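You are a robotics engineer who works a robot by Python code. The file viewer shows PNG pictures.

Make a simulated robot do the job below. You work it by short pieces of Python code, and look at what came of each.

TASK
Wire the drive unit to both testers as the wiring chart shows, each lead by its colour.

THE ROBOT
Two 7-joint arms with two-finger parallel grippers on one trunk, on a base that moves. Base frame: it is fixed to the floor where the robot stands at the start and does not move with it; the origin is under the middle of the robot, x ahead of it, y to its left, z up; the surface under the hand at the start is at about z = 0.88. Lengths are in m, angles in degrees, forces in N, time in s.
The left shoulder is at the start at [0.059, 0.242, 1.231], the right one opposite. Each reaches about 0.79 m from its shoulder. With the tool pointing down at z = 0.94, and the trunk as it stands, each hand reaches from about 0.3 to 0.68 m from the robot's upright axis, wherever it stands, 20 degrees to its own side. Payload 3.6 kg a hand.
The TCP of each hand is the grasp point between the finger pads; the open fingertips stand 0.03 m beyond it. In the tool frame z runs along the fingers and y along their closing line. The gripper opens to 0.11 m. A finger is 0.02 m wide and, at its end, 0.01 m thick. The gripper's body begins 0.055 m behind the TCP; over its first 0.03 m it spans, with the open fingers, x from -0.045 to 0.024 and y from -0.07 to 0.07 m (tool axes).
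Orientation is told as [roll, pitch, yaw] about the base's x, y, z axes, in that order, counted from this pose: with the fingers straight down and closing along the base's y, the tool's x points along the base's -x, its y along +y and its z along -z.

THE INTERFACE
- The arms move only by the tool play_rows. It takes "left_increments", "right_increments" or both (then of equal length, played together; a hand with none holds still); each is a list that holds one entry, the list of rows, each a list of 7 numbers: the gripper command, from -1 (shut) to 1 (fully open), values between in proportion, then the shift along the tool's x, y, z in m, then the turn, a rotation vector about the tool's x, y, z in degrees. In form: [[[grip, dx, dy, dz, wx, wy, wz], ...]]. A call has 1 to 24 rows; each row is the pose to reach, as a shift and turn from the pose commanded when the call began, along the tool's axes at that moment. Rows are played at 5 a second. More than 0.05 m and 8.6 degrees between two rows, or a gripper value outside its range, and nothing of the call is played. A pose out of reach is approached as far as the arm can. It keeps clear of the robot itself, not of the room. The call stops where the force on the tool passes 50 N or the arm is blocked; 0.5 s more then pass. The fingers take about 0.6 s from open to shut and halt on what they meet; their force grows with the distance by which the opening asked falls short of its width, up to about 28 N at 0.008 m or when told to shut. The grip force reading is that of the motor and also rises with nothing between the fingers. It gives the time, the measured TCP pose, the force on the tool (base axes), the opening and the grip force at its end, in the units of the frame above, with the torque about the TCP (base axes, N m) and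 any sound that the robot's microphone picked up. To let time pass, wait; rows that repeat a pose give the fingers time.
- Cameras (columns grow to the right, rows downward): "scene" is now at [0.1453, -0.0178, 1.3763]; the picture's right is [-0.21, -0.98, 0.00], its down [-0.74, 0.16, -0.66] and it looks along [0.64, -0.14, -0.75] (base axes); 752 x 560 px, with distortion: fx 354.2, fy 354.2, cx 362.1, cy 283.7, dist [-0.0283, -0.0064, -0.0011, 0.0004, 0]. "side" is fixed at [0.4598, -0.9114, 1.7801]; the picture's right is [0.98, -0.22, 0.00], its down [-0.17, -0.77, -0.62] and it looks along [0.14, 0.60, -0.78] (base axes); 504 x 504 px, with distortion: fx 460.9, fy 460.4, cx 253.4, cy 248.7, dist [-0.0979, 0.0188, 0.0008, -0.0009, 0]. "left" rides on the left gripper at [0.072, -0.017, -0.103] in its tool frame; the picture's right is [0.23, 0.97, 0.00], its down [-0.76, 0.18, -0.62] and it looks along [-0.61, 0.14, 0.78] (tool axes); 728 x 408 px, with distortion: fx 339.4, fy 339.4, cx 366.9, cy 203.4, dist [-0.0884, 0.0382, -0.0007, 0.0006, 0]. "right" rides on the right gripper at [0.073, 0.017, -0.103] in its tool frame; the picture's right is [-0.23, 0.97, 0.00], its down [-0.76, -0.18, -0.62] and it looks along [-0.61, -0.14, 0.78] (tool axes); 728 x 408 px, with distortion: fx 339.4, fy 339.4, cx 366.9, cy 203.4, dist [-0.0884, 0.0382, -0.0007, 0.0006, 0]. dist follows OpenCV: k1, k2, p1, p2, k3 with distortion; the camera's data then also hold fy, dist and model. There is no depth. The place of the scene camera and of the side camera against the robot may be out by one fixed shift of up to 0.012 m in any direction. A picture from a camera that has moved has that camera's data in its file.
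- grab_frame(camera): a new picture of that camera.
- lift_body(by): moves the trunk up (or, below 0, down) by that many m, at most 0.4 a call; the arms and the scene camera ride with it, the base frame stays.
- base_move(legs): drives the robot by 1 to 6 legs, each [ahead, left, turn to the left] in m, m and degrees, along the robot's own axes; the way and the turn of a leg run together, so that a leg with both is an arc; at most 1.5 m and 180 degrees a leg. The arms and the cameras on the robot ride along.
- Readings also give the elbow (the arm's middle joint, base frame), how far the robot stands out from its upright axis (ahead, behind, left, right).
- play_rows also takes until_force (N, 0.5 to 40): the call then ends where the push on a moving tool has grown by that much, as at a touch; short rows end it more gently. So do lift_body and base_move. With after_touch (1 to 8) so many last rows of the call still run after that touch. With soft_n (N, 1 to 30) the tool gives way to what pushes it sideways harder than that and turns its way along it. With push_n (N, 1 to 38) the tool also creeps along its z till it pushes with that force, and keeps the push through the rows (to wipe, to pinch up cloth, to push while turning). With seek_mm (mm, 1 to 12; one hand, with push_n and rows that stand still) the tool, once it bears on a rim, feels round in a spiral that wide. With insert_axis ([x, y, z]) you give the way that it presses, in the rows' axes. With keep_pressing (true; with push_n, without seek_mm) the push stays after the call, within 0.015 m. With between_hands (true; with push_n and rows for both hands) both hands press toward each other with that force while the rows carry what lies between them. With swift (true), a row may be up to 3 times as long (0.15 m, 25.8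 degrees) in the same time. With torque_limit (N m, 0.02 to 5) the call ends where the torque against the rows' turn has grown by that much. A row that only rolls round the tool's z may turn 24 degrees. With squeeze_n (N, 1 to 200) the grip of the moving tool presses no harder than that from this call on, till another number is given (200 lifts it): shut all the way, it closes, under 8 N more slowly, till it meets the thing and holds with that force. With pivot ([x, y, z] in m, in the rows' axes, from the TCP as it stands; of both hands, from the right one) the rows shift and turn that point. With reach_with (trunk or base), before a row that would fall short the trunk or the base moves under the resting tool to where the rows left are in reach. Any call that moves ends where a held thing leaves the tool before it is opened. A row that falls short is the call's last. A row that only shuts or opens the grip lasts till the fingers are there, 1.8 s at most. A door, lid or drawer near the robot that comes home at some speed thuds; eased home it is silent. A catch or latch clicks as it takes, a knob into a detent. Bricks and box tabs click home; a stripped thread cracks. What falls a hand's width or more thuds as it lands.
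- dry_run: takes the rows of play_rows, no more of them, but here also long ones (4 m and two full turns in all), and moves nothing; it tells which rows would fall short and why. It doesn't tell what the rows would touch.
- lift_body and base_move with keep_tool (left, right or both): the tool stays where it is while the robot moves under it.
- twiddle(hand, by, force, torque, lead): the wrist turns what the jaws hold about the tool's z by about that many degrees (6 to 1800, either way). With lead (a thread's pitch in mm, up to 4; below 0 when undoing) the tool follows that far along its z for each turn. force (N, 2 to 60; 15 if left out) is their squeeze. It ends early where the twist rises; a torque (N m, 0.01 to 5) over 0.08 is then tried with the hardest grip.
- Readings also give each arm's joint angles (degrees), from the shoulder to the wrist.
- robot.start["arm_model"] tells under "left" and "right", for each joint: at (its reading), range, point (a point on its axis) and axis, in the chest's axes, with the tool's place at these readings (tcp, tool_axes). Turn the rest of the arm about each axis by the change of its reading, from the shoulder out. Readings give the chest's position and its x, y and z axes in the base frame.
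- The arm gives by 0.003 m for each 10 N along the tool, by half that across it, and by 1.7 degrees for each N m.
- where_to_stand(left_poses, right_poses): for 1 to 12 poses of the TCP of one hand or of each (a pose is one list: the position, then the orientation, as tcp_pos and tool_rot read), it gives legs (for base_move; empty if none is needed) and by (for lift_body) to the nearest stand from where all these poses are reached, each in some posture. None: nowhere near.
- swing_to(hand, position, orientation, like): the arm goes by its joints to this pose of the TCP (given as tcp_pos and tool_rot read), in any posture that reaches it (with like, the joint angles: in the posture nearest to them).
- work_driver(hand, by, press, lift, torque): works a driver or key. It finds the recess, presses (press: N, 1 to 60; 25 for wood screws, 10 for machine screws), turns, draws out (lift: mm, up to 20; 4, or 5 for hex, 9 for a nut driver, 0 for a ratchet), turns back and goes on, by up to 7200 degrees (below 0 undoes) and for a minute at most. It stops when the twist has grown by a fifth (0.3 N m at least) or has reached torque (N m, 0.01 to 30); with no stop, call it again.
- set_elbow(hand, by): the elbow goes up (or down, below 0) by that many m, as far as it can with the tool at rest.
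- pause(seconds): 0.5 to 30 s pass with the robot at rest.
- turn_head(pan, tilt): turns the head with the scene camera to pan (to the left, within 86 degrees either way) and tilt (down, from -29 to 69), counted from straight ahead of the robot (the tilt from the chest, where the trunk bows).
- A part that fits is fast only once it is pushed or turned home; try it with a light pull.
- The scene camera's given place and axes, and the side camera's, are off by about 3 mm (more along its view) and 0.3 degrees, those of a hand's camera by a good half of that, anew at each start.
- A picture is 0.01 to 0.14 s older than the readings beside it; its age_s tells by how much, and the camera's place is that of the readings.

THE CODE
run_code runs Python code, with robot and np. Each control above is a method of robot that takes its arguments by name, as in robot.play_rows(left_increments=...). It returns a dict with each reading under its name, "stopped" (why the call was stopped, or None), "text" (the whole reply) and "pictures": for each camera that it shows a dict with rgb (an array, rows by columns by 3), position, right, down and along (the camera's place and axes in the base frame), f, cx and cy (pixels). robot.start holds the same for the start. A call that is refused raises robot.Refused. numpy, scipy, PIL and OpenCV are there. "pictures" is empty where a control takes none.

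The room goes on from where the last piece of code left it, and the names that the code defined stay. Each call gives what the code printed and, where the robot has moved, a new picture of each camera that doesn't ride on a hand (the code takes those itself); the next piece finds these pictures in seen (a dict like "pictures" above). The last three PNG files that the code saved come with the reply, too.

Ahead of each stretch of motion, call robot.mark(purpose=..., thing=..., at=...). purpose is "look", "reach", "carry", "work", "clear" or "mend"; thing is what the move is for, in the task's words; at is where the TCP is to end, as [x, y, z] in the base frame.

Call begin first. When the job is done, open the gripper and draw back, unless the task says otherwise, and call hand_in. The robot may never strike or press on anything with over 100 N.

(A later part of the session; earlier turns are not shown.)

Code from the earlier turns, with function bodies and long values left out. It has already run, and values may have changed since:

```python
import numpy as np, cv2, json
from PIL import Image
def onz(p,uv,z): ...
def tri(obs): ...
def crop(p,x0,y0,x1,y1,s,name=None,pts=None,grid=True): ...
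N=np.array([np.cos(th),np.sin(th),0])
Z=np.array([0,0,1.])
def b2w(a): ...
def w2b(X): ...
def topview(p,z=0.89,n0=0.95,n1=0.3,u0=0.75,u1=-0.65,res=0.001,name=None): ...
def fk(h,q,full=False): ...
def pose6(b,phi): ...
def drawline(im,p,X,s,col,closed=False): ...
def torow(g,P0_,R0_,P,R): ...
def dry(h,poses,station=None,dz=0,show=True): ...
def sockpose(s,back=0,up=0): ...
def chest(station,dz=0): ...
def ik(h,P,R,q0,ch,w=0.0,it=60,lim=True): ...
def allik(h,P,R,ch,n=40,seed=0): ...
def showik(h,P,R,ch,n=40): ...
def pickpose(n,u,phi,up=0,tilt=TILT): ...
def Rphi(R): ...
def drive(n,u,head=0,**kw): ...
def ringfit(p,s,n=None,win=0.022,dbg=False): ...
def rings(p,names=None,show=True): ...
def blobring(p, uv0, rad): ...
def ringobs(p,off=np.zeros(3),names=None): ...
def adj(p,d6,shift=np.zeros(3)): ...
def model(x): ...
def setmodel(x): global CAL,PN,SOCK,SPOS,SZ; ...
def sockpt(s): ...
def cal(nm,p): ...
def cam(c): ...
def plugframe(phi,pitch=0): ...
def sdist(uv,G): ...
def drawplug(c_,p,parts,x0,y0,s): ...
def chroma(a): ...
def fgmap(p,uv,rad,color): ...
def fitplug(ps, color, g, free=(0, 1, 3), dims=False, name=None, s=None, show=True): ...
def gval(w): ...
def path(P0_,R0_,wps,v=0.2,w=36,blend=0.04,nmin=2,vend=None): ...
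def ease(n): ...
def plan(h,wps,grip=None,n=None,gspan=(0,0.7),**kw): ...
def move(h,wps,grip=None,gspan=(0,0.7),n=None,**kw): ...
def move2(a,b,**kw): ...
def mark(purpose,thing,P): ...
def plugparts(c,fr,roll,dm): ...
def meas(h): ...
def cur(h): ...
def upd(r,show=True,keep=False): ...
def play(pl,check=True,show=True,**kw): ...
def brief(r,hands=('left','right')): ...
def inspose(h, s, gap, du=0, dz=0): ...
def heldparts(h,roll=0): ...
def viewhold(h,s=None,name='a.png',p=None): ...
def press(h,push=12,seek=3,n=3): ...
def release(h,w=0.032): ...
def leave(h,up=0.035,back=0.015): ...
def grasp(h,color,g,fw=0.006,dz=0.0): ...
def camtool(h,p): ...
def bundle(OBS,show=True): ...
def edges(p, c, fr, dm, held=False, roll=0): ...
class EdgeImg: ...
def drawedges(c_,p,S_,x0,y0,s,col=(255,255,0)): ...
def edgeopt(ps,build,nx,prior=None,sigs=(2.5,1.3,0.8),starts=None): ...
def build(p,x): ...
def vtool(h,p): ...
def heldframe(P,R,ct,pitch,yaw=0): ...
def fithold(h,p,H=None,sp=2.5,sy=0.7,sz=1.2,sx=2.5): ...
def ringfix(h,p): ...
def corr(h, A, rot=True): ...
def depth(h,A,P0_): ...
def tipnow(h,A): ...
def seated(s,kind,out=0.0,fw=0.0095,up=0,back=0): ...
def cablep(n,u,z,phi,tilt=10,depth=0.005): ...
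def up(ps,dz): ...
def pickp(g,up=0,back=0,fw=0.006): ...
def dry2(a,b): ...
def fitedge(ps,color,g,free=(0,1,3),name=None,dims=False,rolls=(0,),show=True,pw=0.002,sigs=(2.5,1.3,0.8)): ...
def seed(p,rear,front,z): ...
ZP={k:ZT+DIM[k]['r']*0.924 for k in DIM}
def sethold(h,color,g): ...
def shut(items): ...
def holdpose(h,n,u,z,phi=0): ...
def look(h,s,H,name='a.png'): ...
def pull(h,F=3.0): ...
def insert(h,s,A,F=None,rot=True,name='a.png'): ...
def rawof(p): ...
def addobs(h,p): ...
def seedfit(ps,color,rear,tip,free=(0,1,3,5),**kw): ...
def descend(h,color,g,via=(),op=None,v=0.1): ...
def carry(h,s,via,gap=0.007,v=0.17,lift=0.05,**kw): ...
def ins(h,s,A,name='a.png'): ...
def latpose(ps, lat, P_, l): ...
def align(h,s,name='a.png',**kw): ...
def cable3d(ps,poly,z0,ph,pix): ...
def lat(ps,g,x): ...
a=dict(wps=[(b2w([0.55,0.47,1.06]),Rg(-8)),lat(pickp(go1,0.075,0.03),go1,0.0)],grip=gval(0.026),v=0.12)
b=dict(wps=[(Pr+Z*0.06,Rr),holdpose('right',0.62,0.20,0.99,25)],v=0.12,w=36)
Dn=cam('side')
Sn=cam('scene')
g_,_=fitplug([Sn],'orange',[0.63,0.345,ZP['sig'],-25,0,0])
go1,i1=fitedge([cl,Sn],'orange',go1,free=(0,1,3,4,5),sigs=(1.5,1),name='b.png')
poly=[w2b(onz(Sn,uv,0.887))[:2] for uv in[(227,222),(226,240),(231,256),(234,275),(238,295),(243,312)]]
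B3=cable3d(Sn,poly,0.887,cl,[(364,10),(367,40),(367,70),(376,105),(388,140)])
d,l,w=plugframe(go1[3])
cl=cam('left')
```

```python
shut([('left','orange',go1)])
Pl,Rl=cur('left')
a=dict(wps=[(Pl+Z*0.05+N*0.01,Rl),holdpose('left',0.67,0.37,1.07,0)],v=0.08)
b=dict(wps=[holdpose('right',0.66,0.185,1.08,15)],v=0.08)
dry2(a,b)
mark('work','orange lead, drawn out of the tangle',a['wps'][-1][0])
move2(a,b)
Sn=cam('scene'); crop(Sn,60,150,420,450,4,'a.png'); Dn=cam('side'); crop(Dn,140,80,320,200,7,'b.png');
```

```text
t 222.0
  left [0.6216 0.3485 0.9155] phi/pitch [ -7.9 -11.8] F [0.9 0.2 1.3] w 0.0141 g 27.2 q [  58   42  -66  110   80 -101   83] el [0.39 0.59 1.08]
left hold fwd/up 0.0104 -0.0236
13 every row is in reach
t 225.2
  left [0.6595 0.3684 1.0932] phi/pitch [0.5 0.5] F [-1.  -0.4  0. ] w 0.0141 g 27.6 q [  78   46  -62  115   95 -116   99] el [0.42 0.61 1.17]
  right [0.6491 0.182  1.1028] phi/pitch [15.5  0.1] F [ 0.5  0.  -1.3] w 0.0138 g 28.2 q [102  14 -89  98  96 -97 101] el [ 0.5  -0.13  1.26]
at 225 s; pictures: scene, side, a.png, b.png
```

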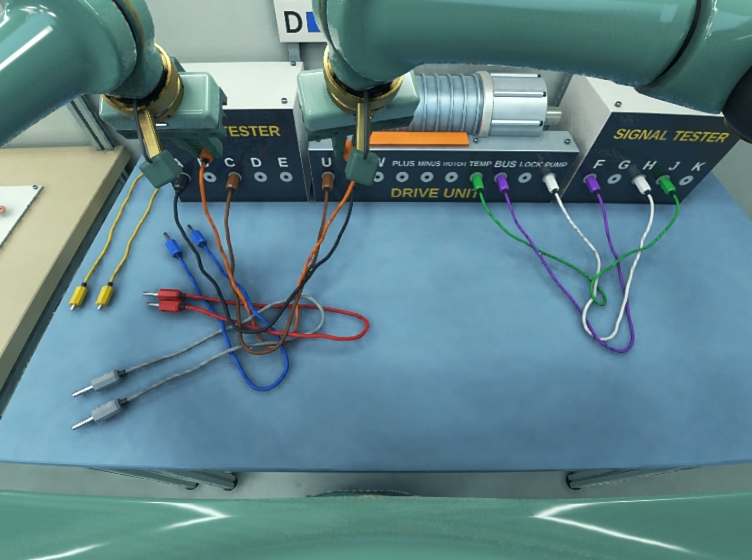

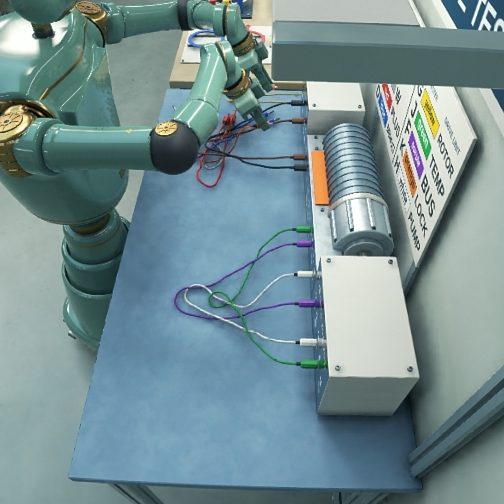

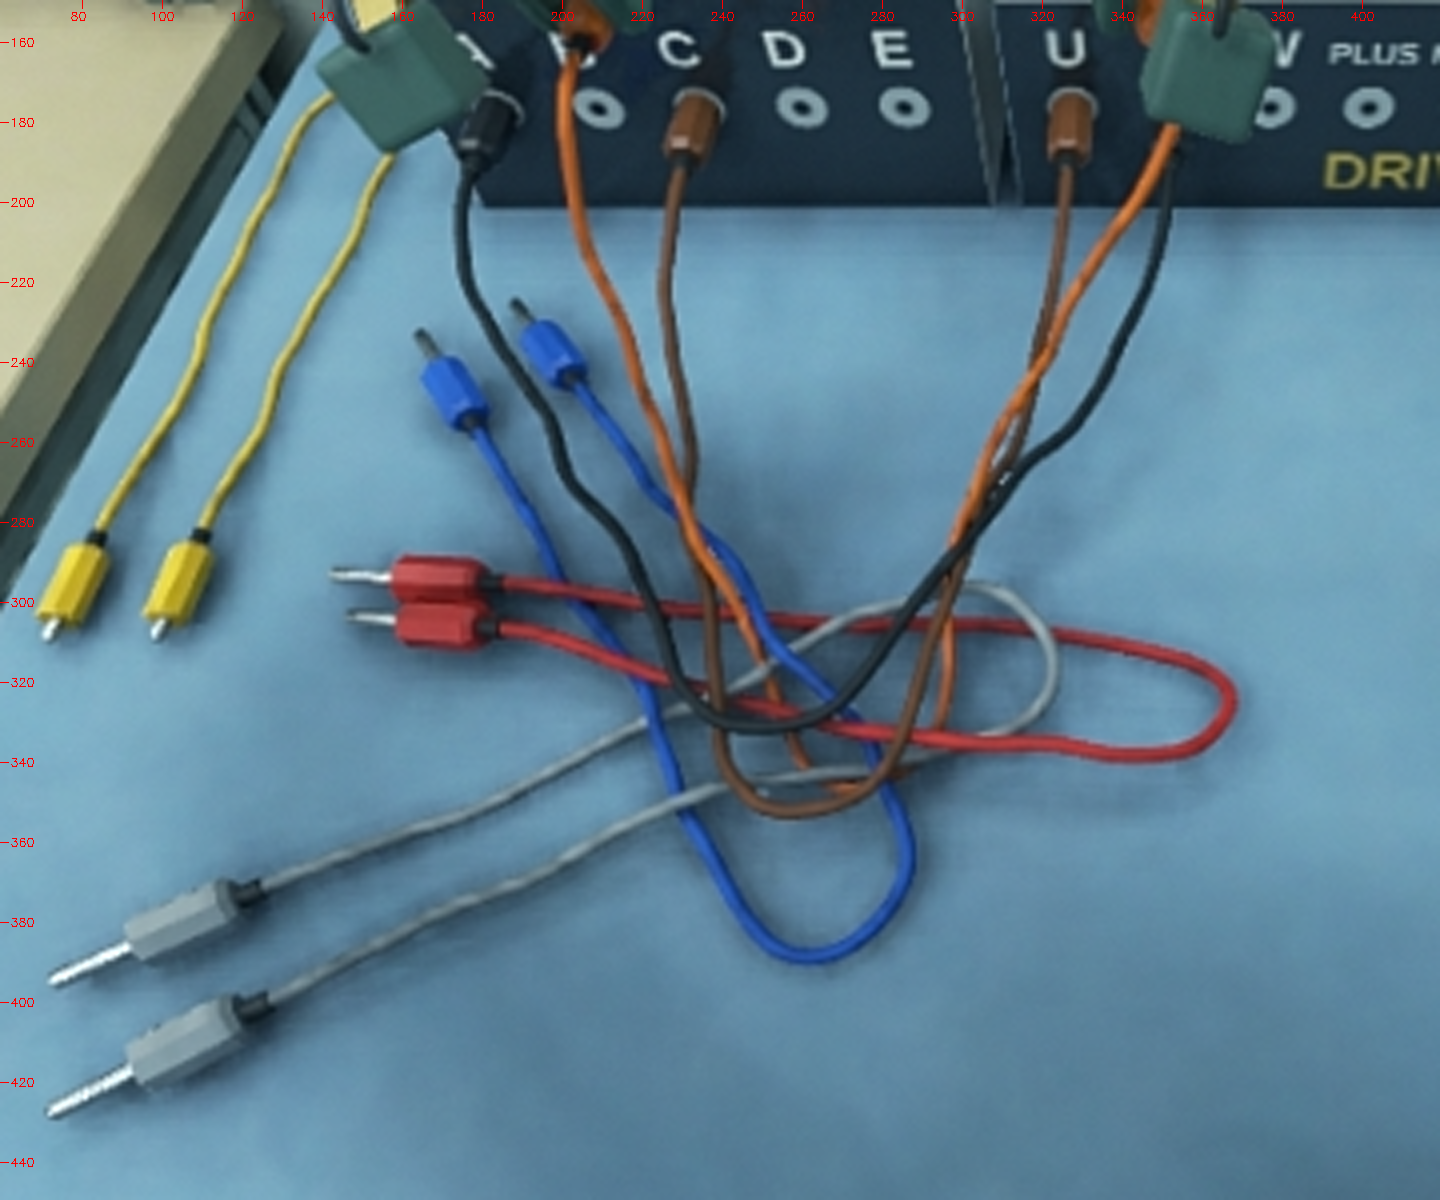

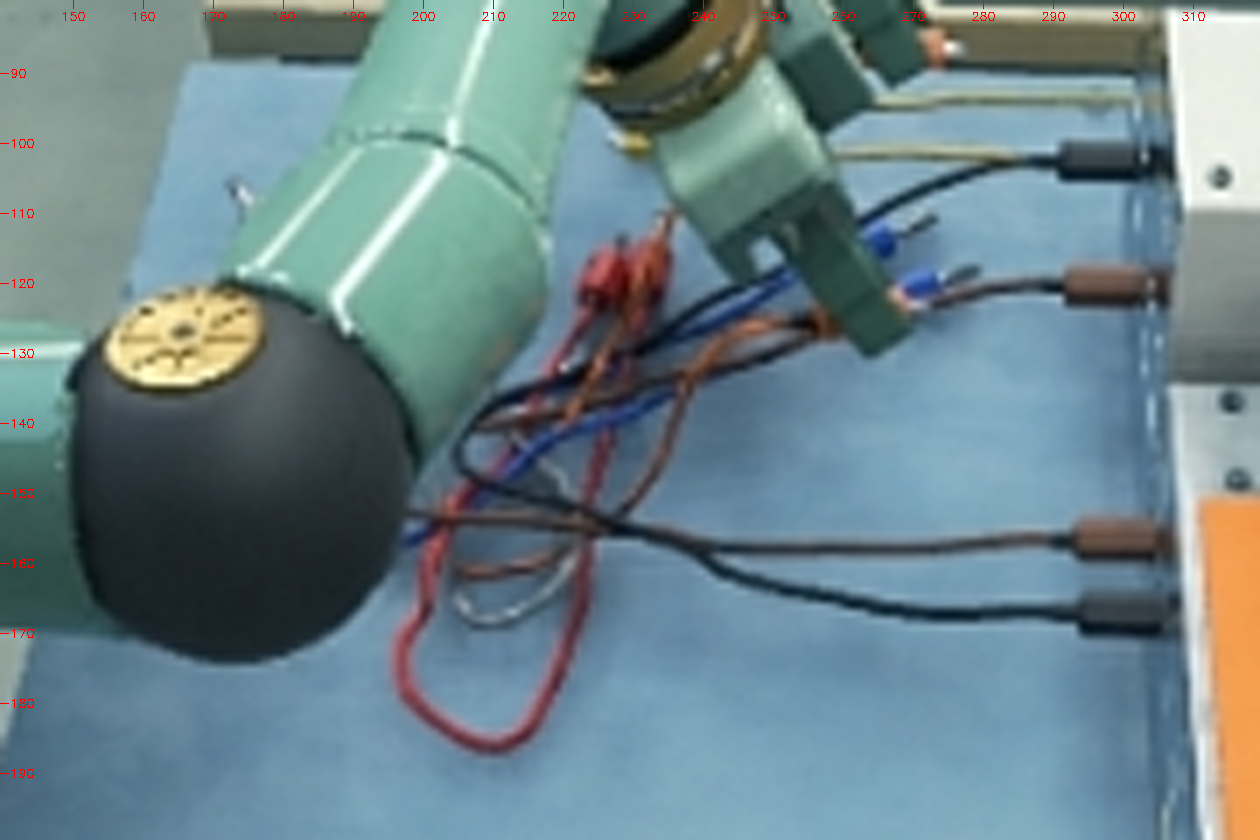

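```python
a=dict(wps=[holdpose('left',0.70,0.36,1.16,0)],v=0.07)
b=dict(wps=[holdpose('right',0.69,0.17,1.16,12)],v=0.07)
mark('work','orange lead, drawn out of the tangle',a['wps'][-1][0])
move2(a,b)
Sn=cam('scene'); crop(Sn,60,150,420,450,4,'a.png'); Dn=cam('side'); crop(Dn,140,80,320,200,7,'b.png');
```

```text
t 227.4
  left [0.6896 0.3604 1.1844] phi/pitch [-0.   0.3] F [ 0.1 -0.6 -0.1] w 0.0141 g 28.2 q [  92   40  -62  103  108 -124   98] el [0.45 0.58 1.23]
  right [0.6814 0.1658 1.1842] phi/pitch [12.1 -0.1] F [ 0.1  0.7 -0.1] w 0.0138 g 27.9 q [ 110   13  -86   88  108 -102   96] el [ 0.49 -0.12  1.3 ]
at 228 s; pictures: scene, side, a.png, b.png
```

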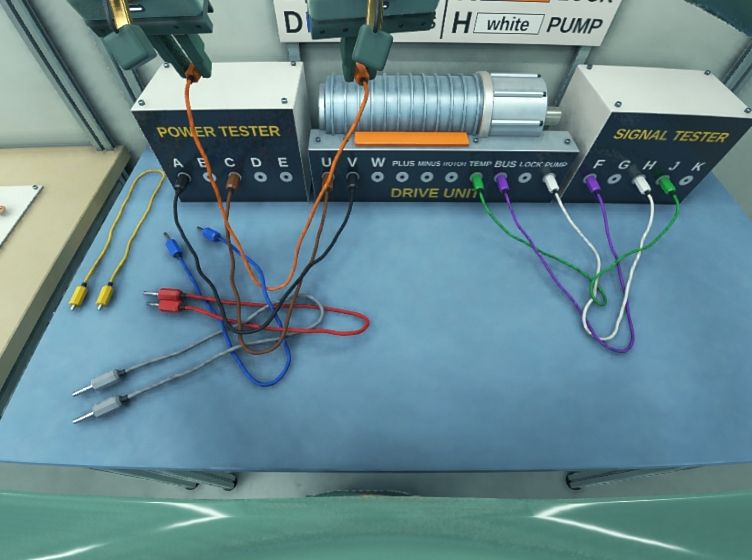

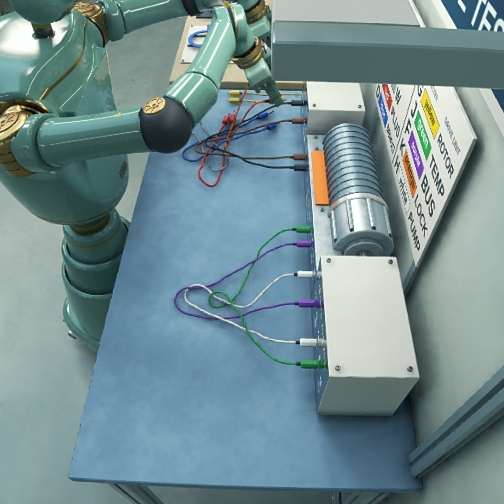

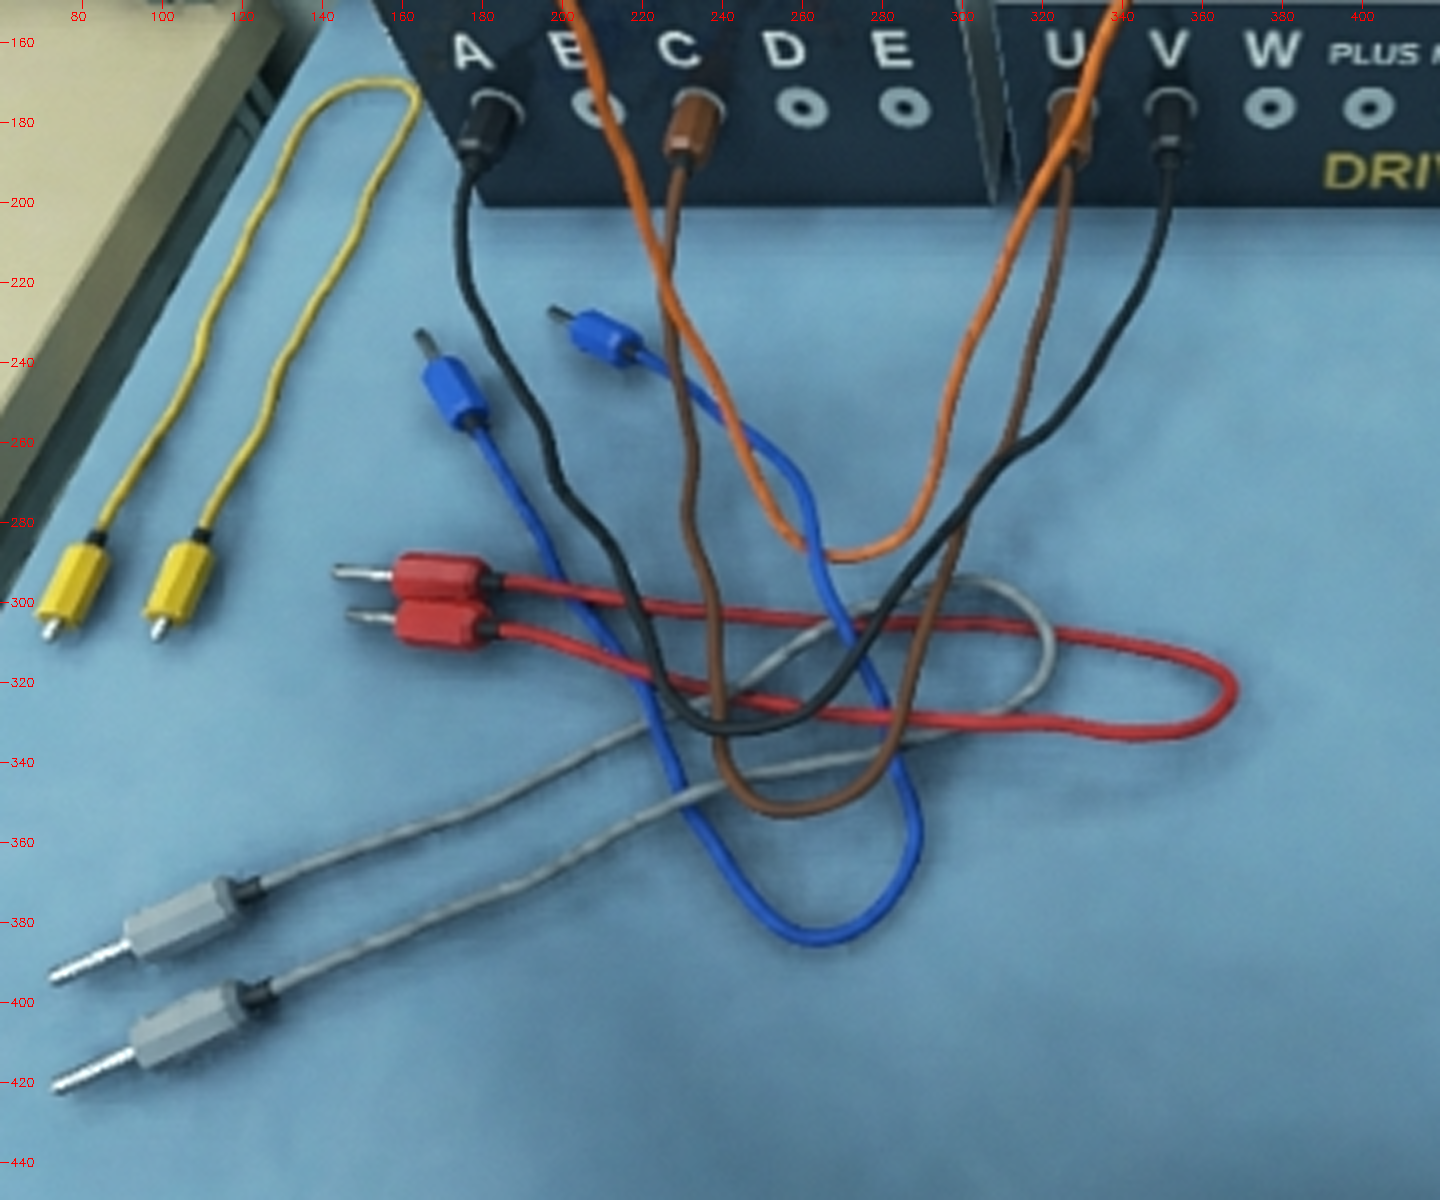

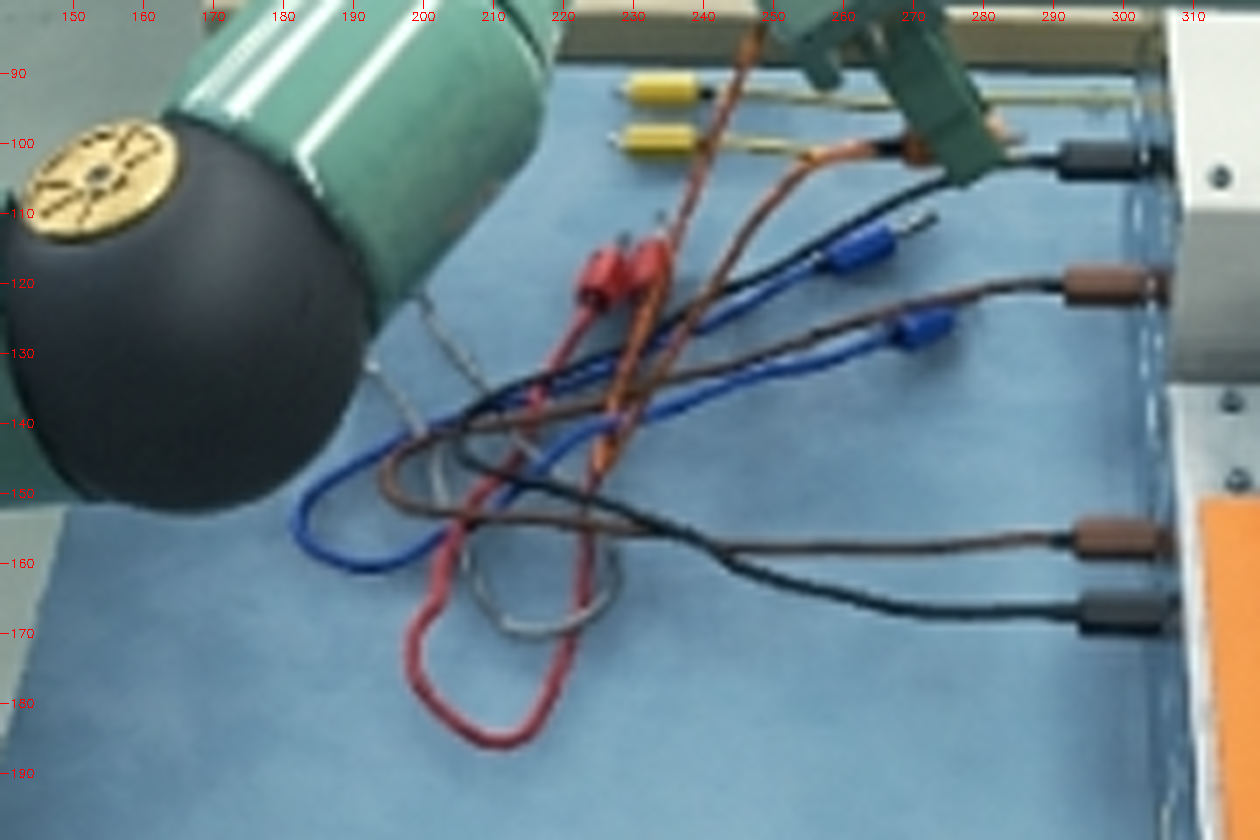

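```python
a=dict(wps=[holdpose('left',0.72,0.27,1.225,0)],v=0.07)
b=dict(wps=[holdpose('right',0.71,0.05,1.215,5)],v=0.07)
dry2(a,b)
mark('work','orange lead, drawn out of the tangle',a['wps'][-1][0])
move2(a,b)
Sn=cam('scene'); crop(Sn,60,120,460,420,3.6,'a.png'); Dn=cam('side'); crop(Dn,140,80,320,200,7,'b.png');
```

```text
11 every row is in reach
t 230.4
  left [0.7096 0.2705 1.2485] phi/pitch [0.  0.3] F [-0.2 -0.1 -0.9] w 0.0141 g 27.7 q [ 104   22  -66   87  114 -128  104] el [0.49 0.49 1.28]
  right [0.6985 0.0489 1.238 ] phi/pitch [4.8 0. ] F [ 0.5  0.3 -1.3] w 0.0138 g 28.2 q [ 116   28  -84   91  116 -108   93] el [ 0.47 -0.2   1.32]
at 230 s; pictures: scene, side, a.png, b.png
```

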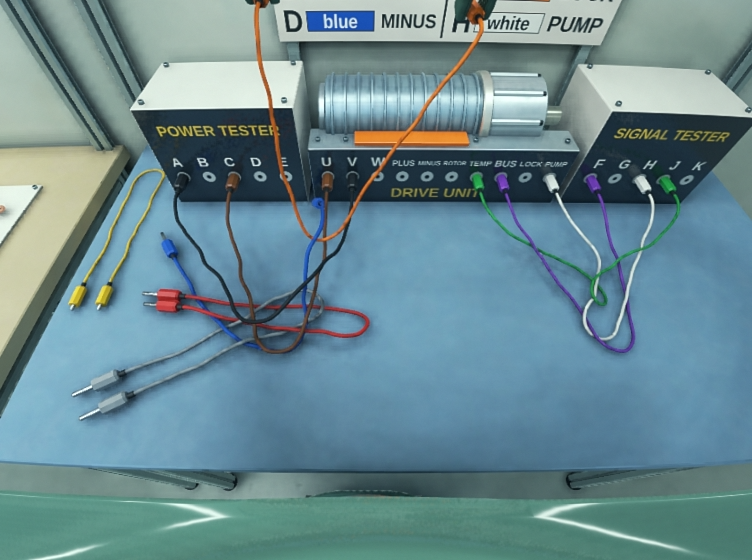

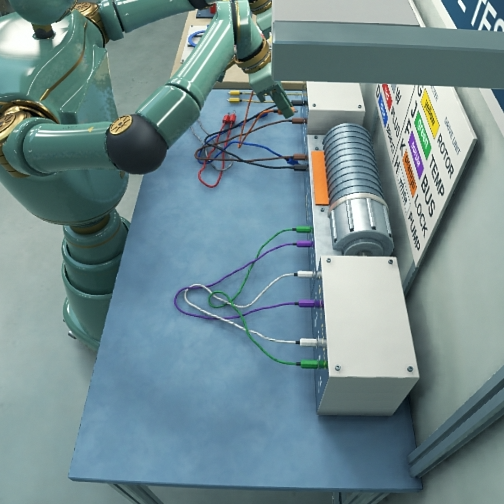

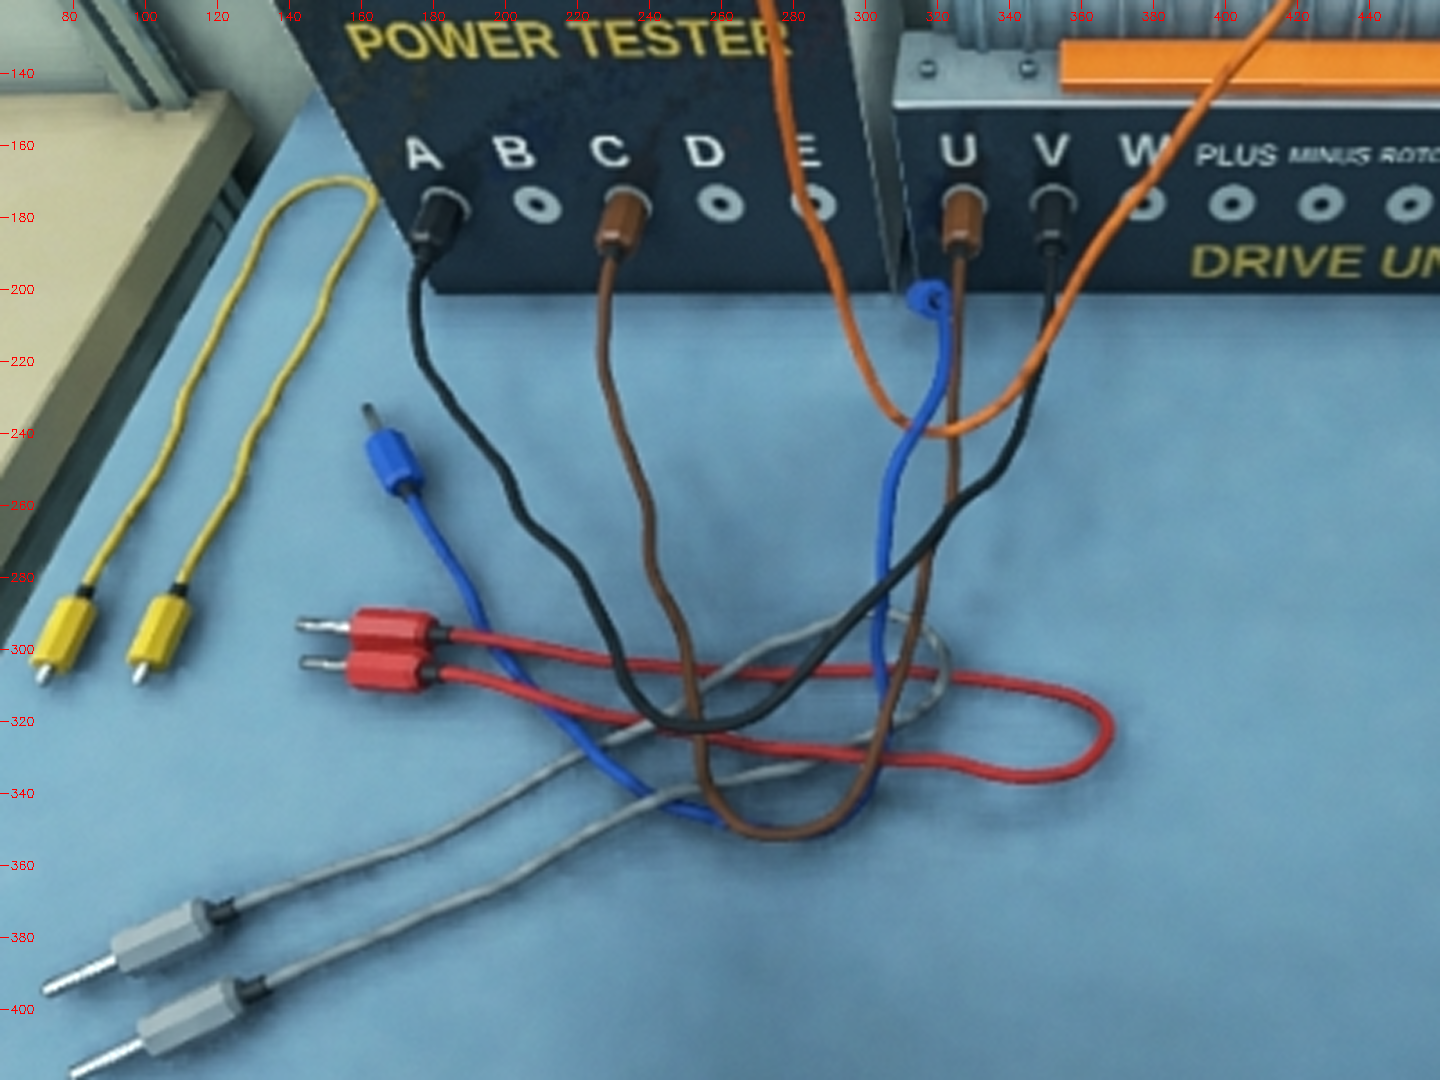

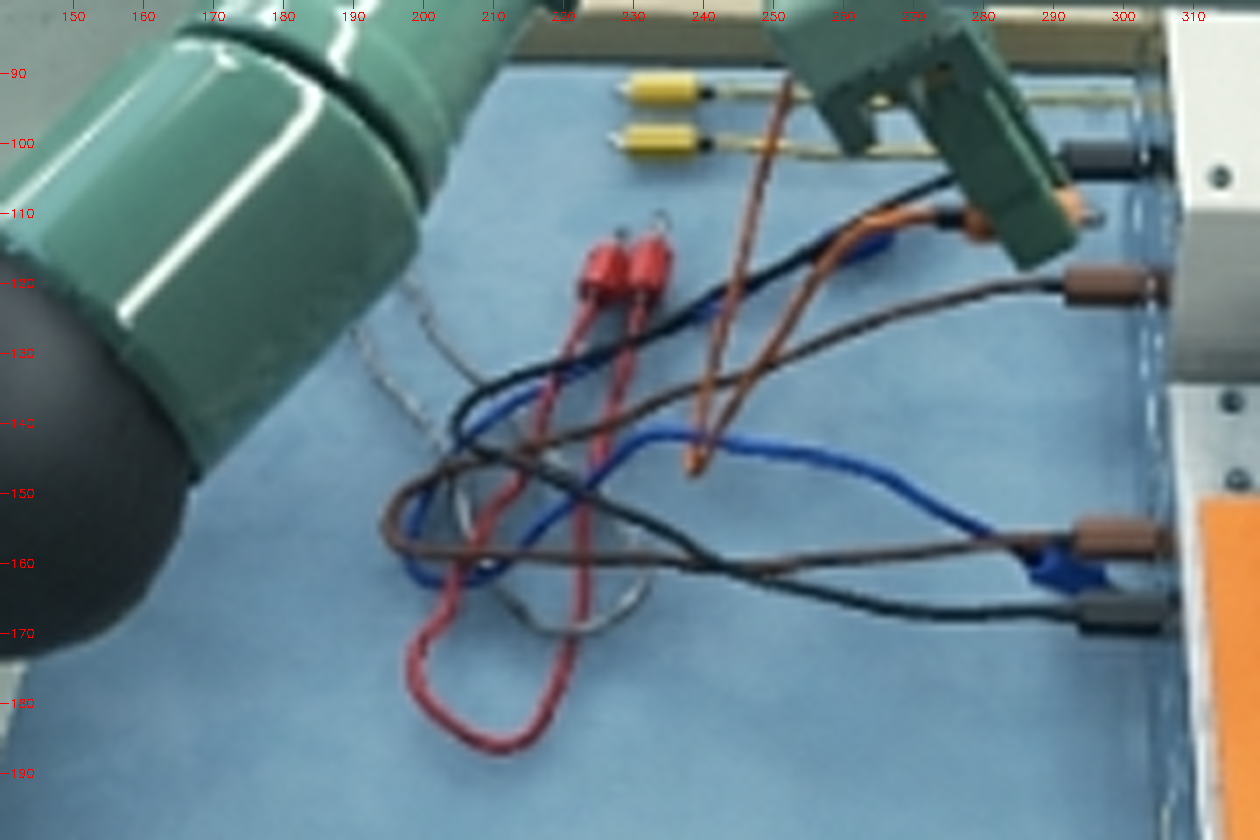

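```python
print(w2b(tri([(Sn,(322,240)),(Dn,(239,146.5))])[0]),tri([(Sn,(322,240)),(Dn,(239,146.5))])[1])
poly=[w2b(onz(Sn,uv,0.887))[:2] for uv in[(304,310),(304,290),(305,270),(308,252),(314,238),(321,226),(323,214),(321,205),(318,201)]]
print(cable3d(Sn,poly,0.887,Dn,[(216,154),(223,148),(232,141),(240,142),(250,144),(262,146),(272,151),(281,156),(288,160)]))
Image.fromarray(np.hstack([crop(Sn,295,190,345,260,12),crop(Dn,220,115,270,185,12)])).save('a.png')
```

```text
[0.5959 0.2199 0.977 ] [array([0.8, 1.2]), array([ 0.5, -0.6])]
[[0.5271 0.2469 0.9246 0.0001]
 [0.548  0.2451 0.948  0.0001]
 [0.5746 0.2388 0.9781 0.    ]
 [0.5968 0.2328 0.9801 0.0001]
 [0.6242 0.2236 0.9813 0.    ]
 [0.6567 0.2246 0.9745 0.0001]
 [0.6842 0.2294 0.9537 0.0001]
 [0.7099 0.2338 0.9331 0.    ]
 [0.7305 0.2373 0.9161 0.0001]]
at 230 s; pictures: a.png
```

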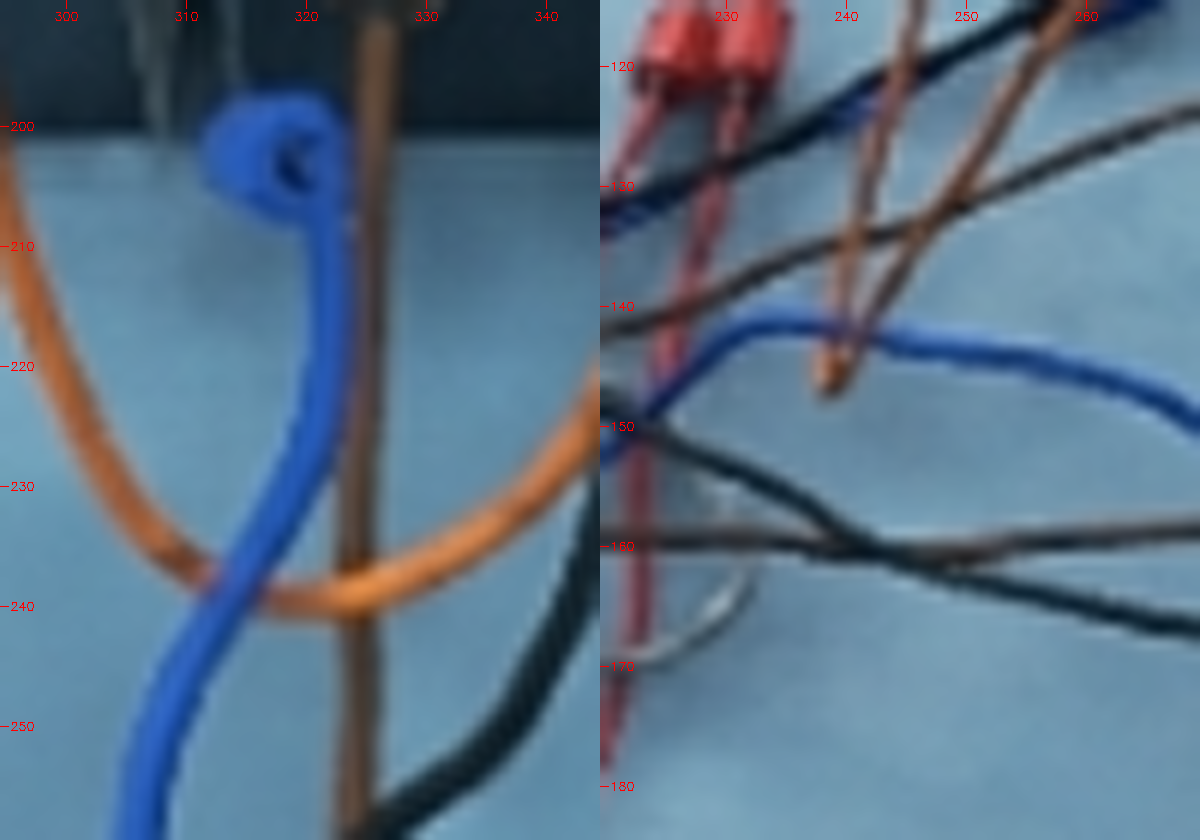

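```python
t=dry('right',[holdpose('right',0.62,-0.22,1.08,0),holdpose('right',0.58,-0.53,1.10,0),inspose('right','K',0.03,dz=0.02),inspose('right','K',-0.022)])
a=dict(wps=[holdpose('left',0.68,0.31,1.08,0),holdpose('left',0.655,0.315,0.95,0),holdpose('left',0.65,0.315,0.892,0)],v=0.12)
b=dict(wps=[holdpose('right',0.66,-0.10,1.16,0),holdpose('right',0.62,-0.21,1.08,0)],v=0.12)
dry2(a,b)
mark('mend','orange lead, caught on the blue lead',a['wps'][-1][0])
move2(a,b)
Sn=cam('scene'); crop(Sn,160,120,560,420,3.6,'a.png'); cl=cam('left'); crop(cl,0,0,728,408,2,'b.png');
```

```text
every row is in reach
16 every row is in reach
t 234.0
  left [0.6387 0.3145 0.9155] phi/pitch [ 0.1 -0.2] F [-0.6  1.  -0.1] w 0.0141 g 28.1 q [ 60  38 -72 111  64 -98  98] el [0.41 0.57 1.08]
  right [ 0.6082 -0.2112  1.1027] phi/pitch [ 0.2 -0.2] F [ 1.  -0.2 -0.2] w 0.0138 g 27.6 q [ 98  79 -83 121 100 -89  70] el [ 0.28 -0.38  1.23]
at 234 s; pictures: scene, side, a.png, b.png
```

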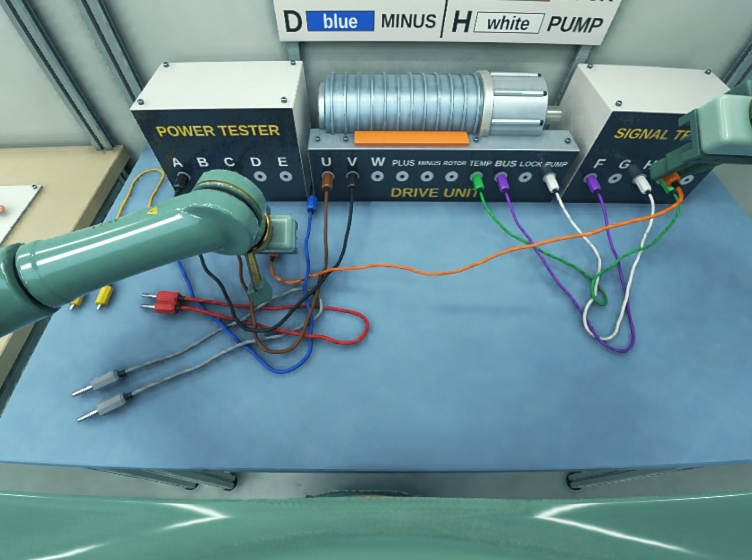

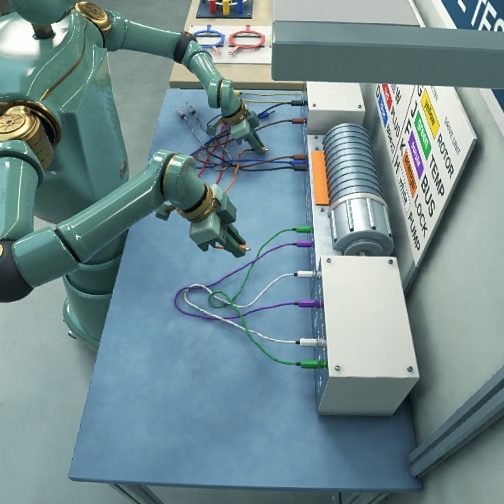

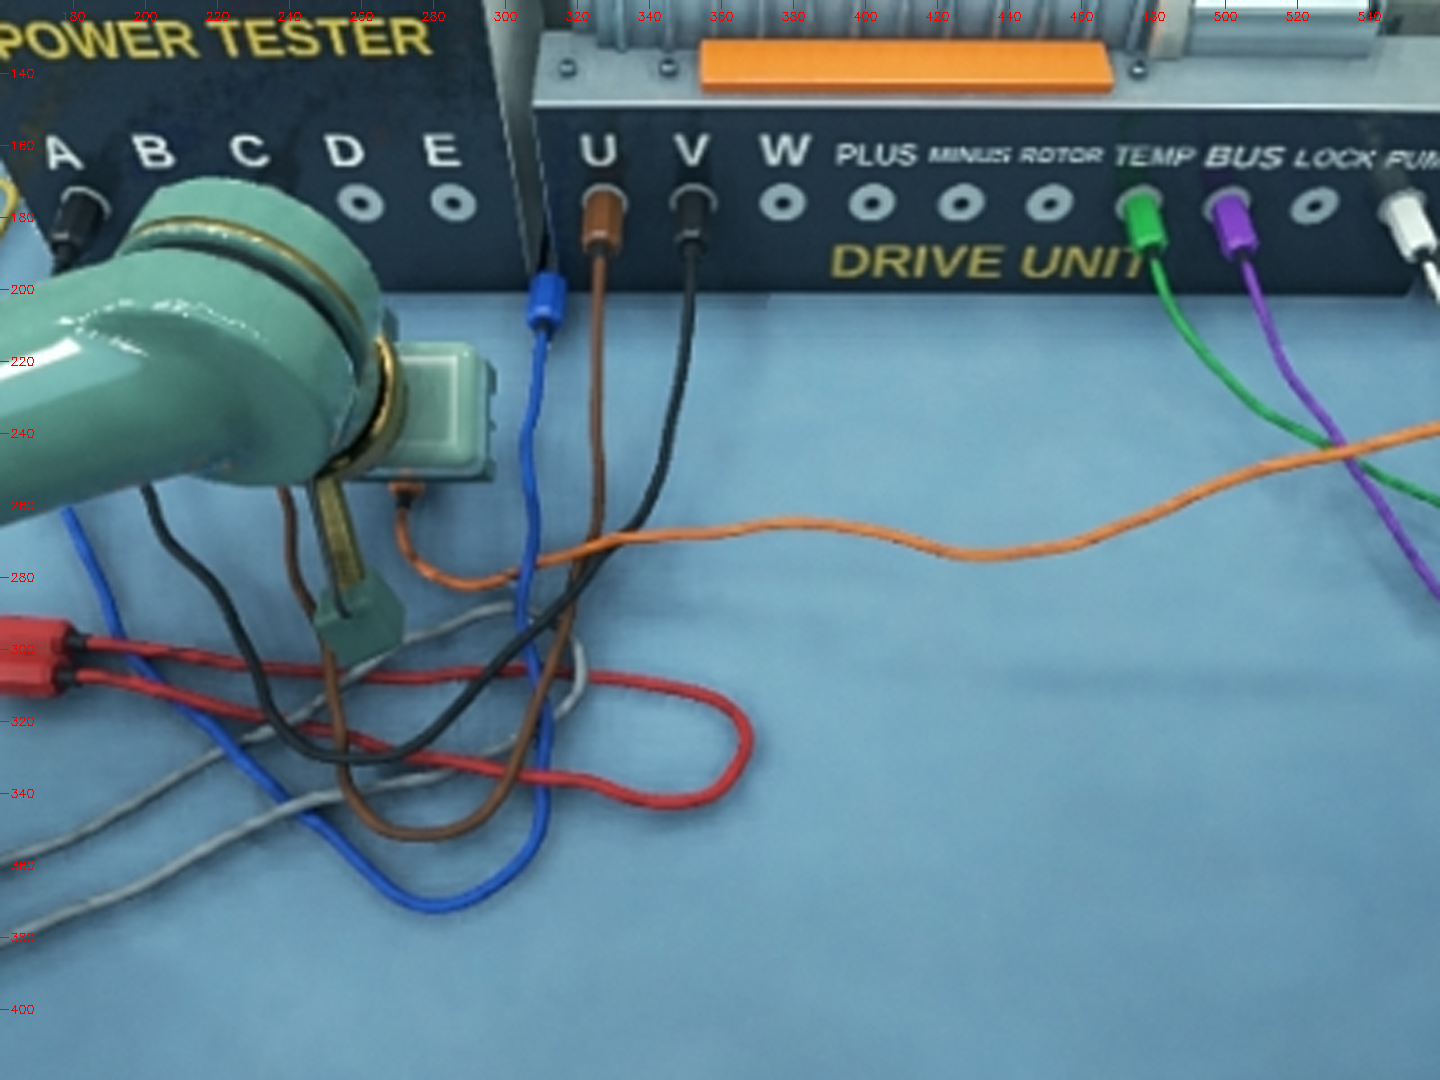

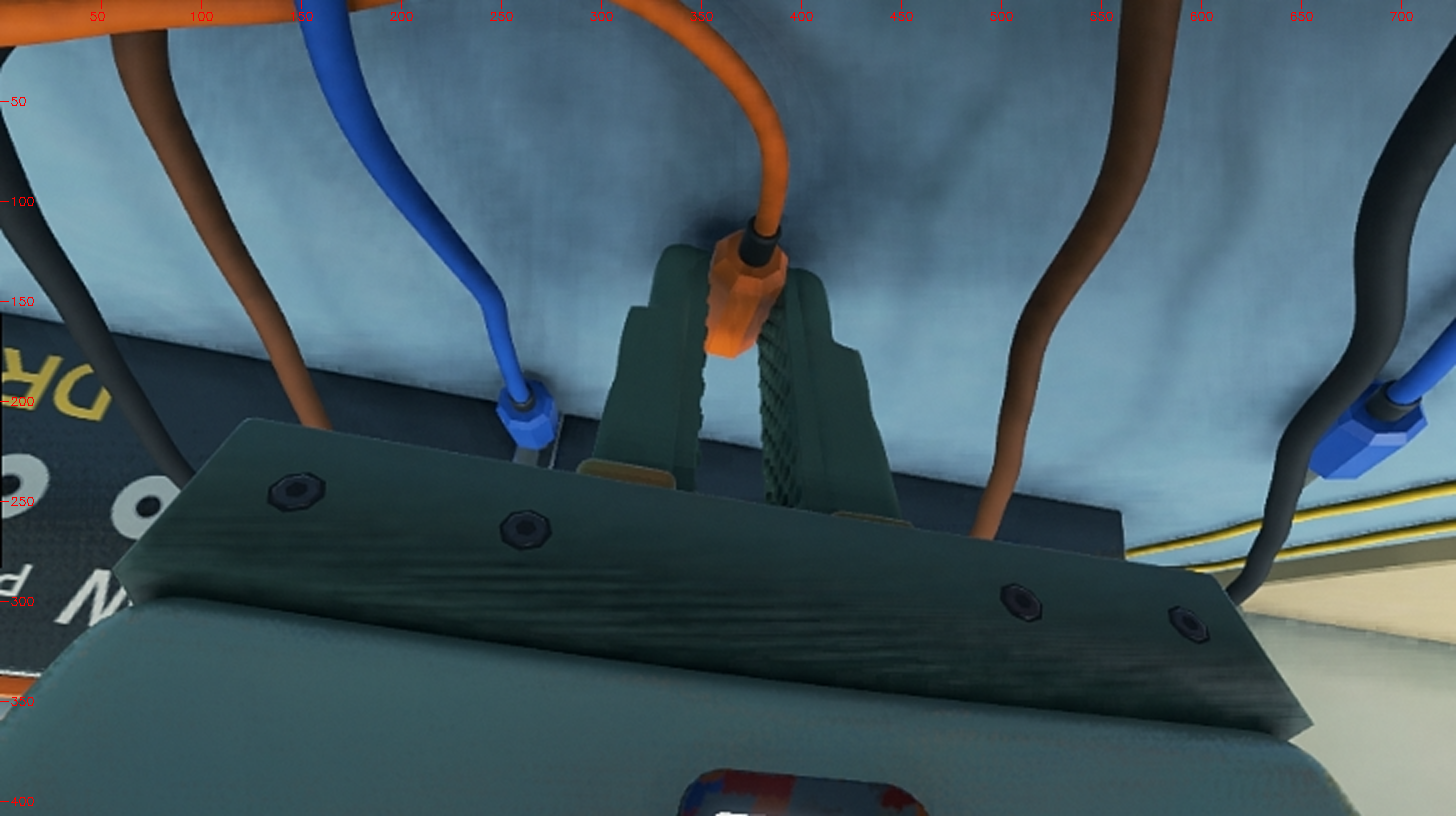

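```python
import inspect
ps=cam('scene'); pl=cam('left'); pr=cam('right'); pd=cam('side')
from PIL import Image
crop(ps,0,0,752,560,2,'a.png')
crop(pl,0,0,728,408,2,'b.png')
topview(ps,0.885,0.33,0.9,-0.3,0.7,0.0007,'c.png')
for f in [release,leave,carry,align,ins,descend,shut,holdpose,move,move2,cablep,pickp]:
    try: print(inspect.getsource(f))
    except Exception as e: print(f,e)
```

```text
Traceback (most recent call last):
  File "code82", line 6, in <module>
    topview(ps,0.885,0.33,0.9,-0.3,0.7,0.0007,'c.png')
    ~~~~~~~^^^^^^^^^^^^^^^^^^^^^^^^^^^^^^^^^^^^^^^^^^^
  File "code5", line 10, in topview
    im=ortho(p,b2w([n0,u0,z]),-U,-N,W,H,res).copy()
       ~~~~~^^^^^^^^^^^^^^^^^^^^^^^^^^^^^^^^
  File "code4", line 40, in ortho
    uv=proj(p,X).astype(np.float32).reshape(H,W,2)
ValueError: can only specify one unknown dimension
at 234 s; pictures: a.png, b.png
```

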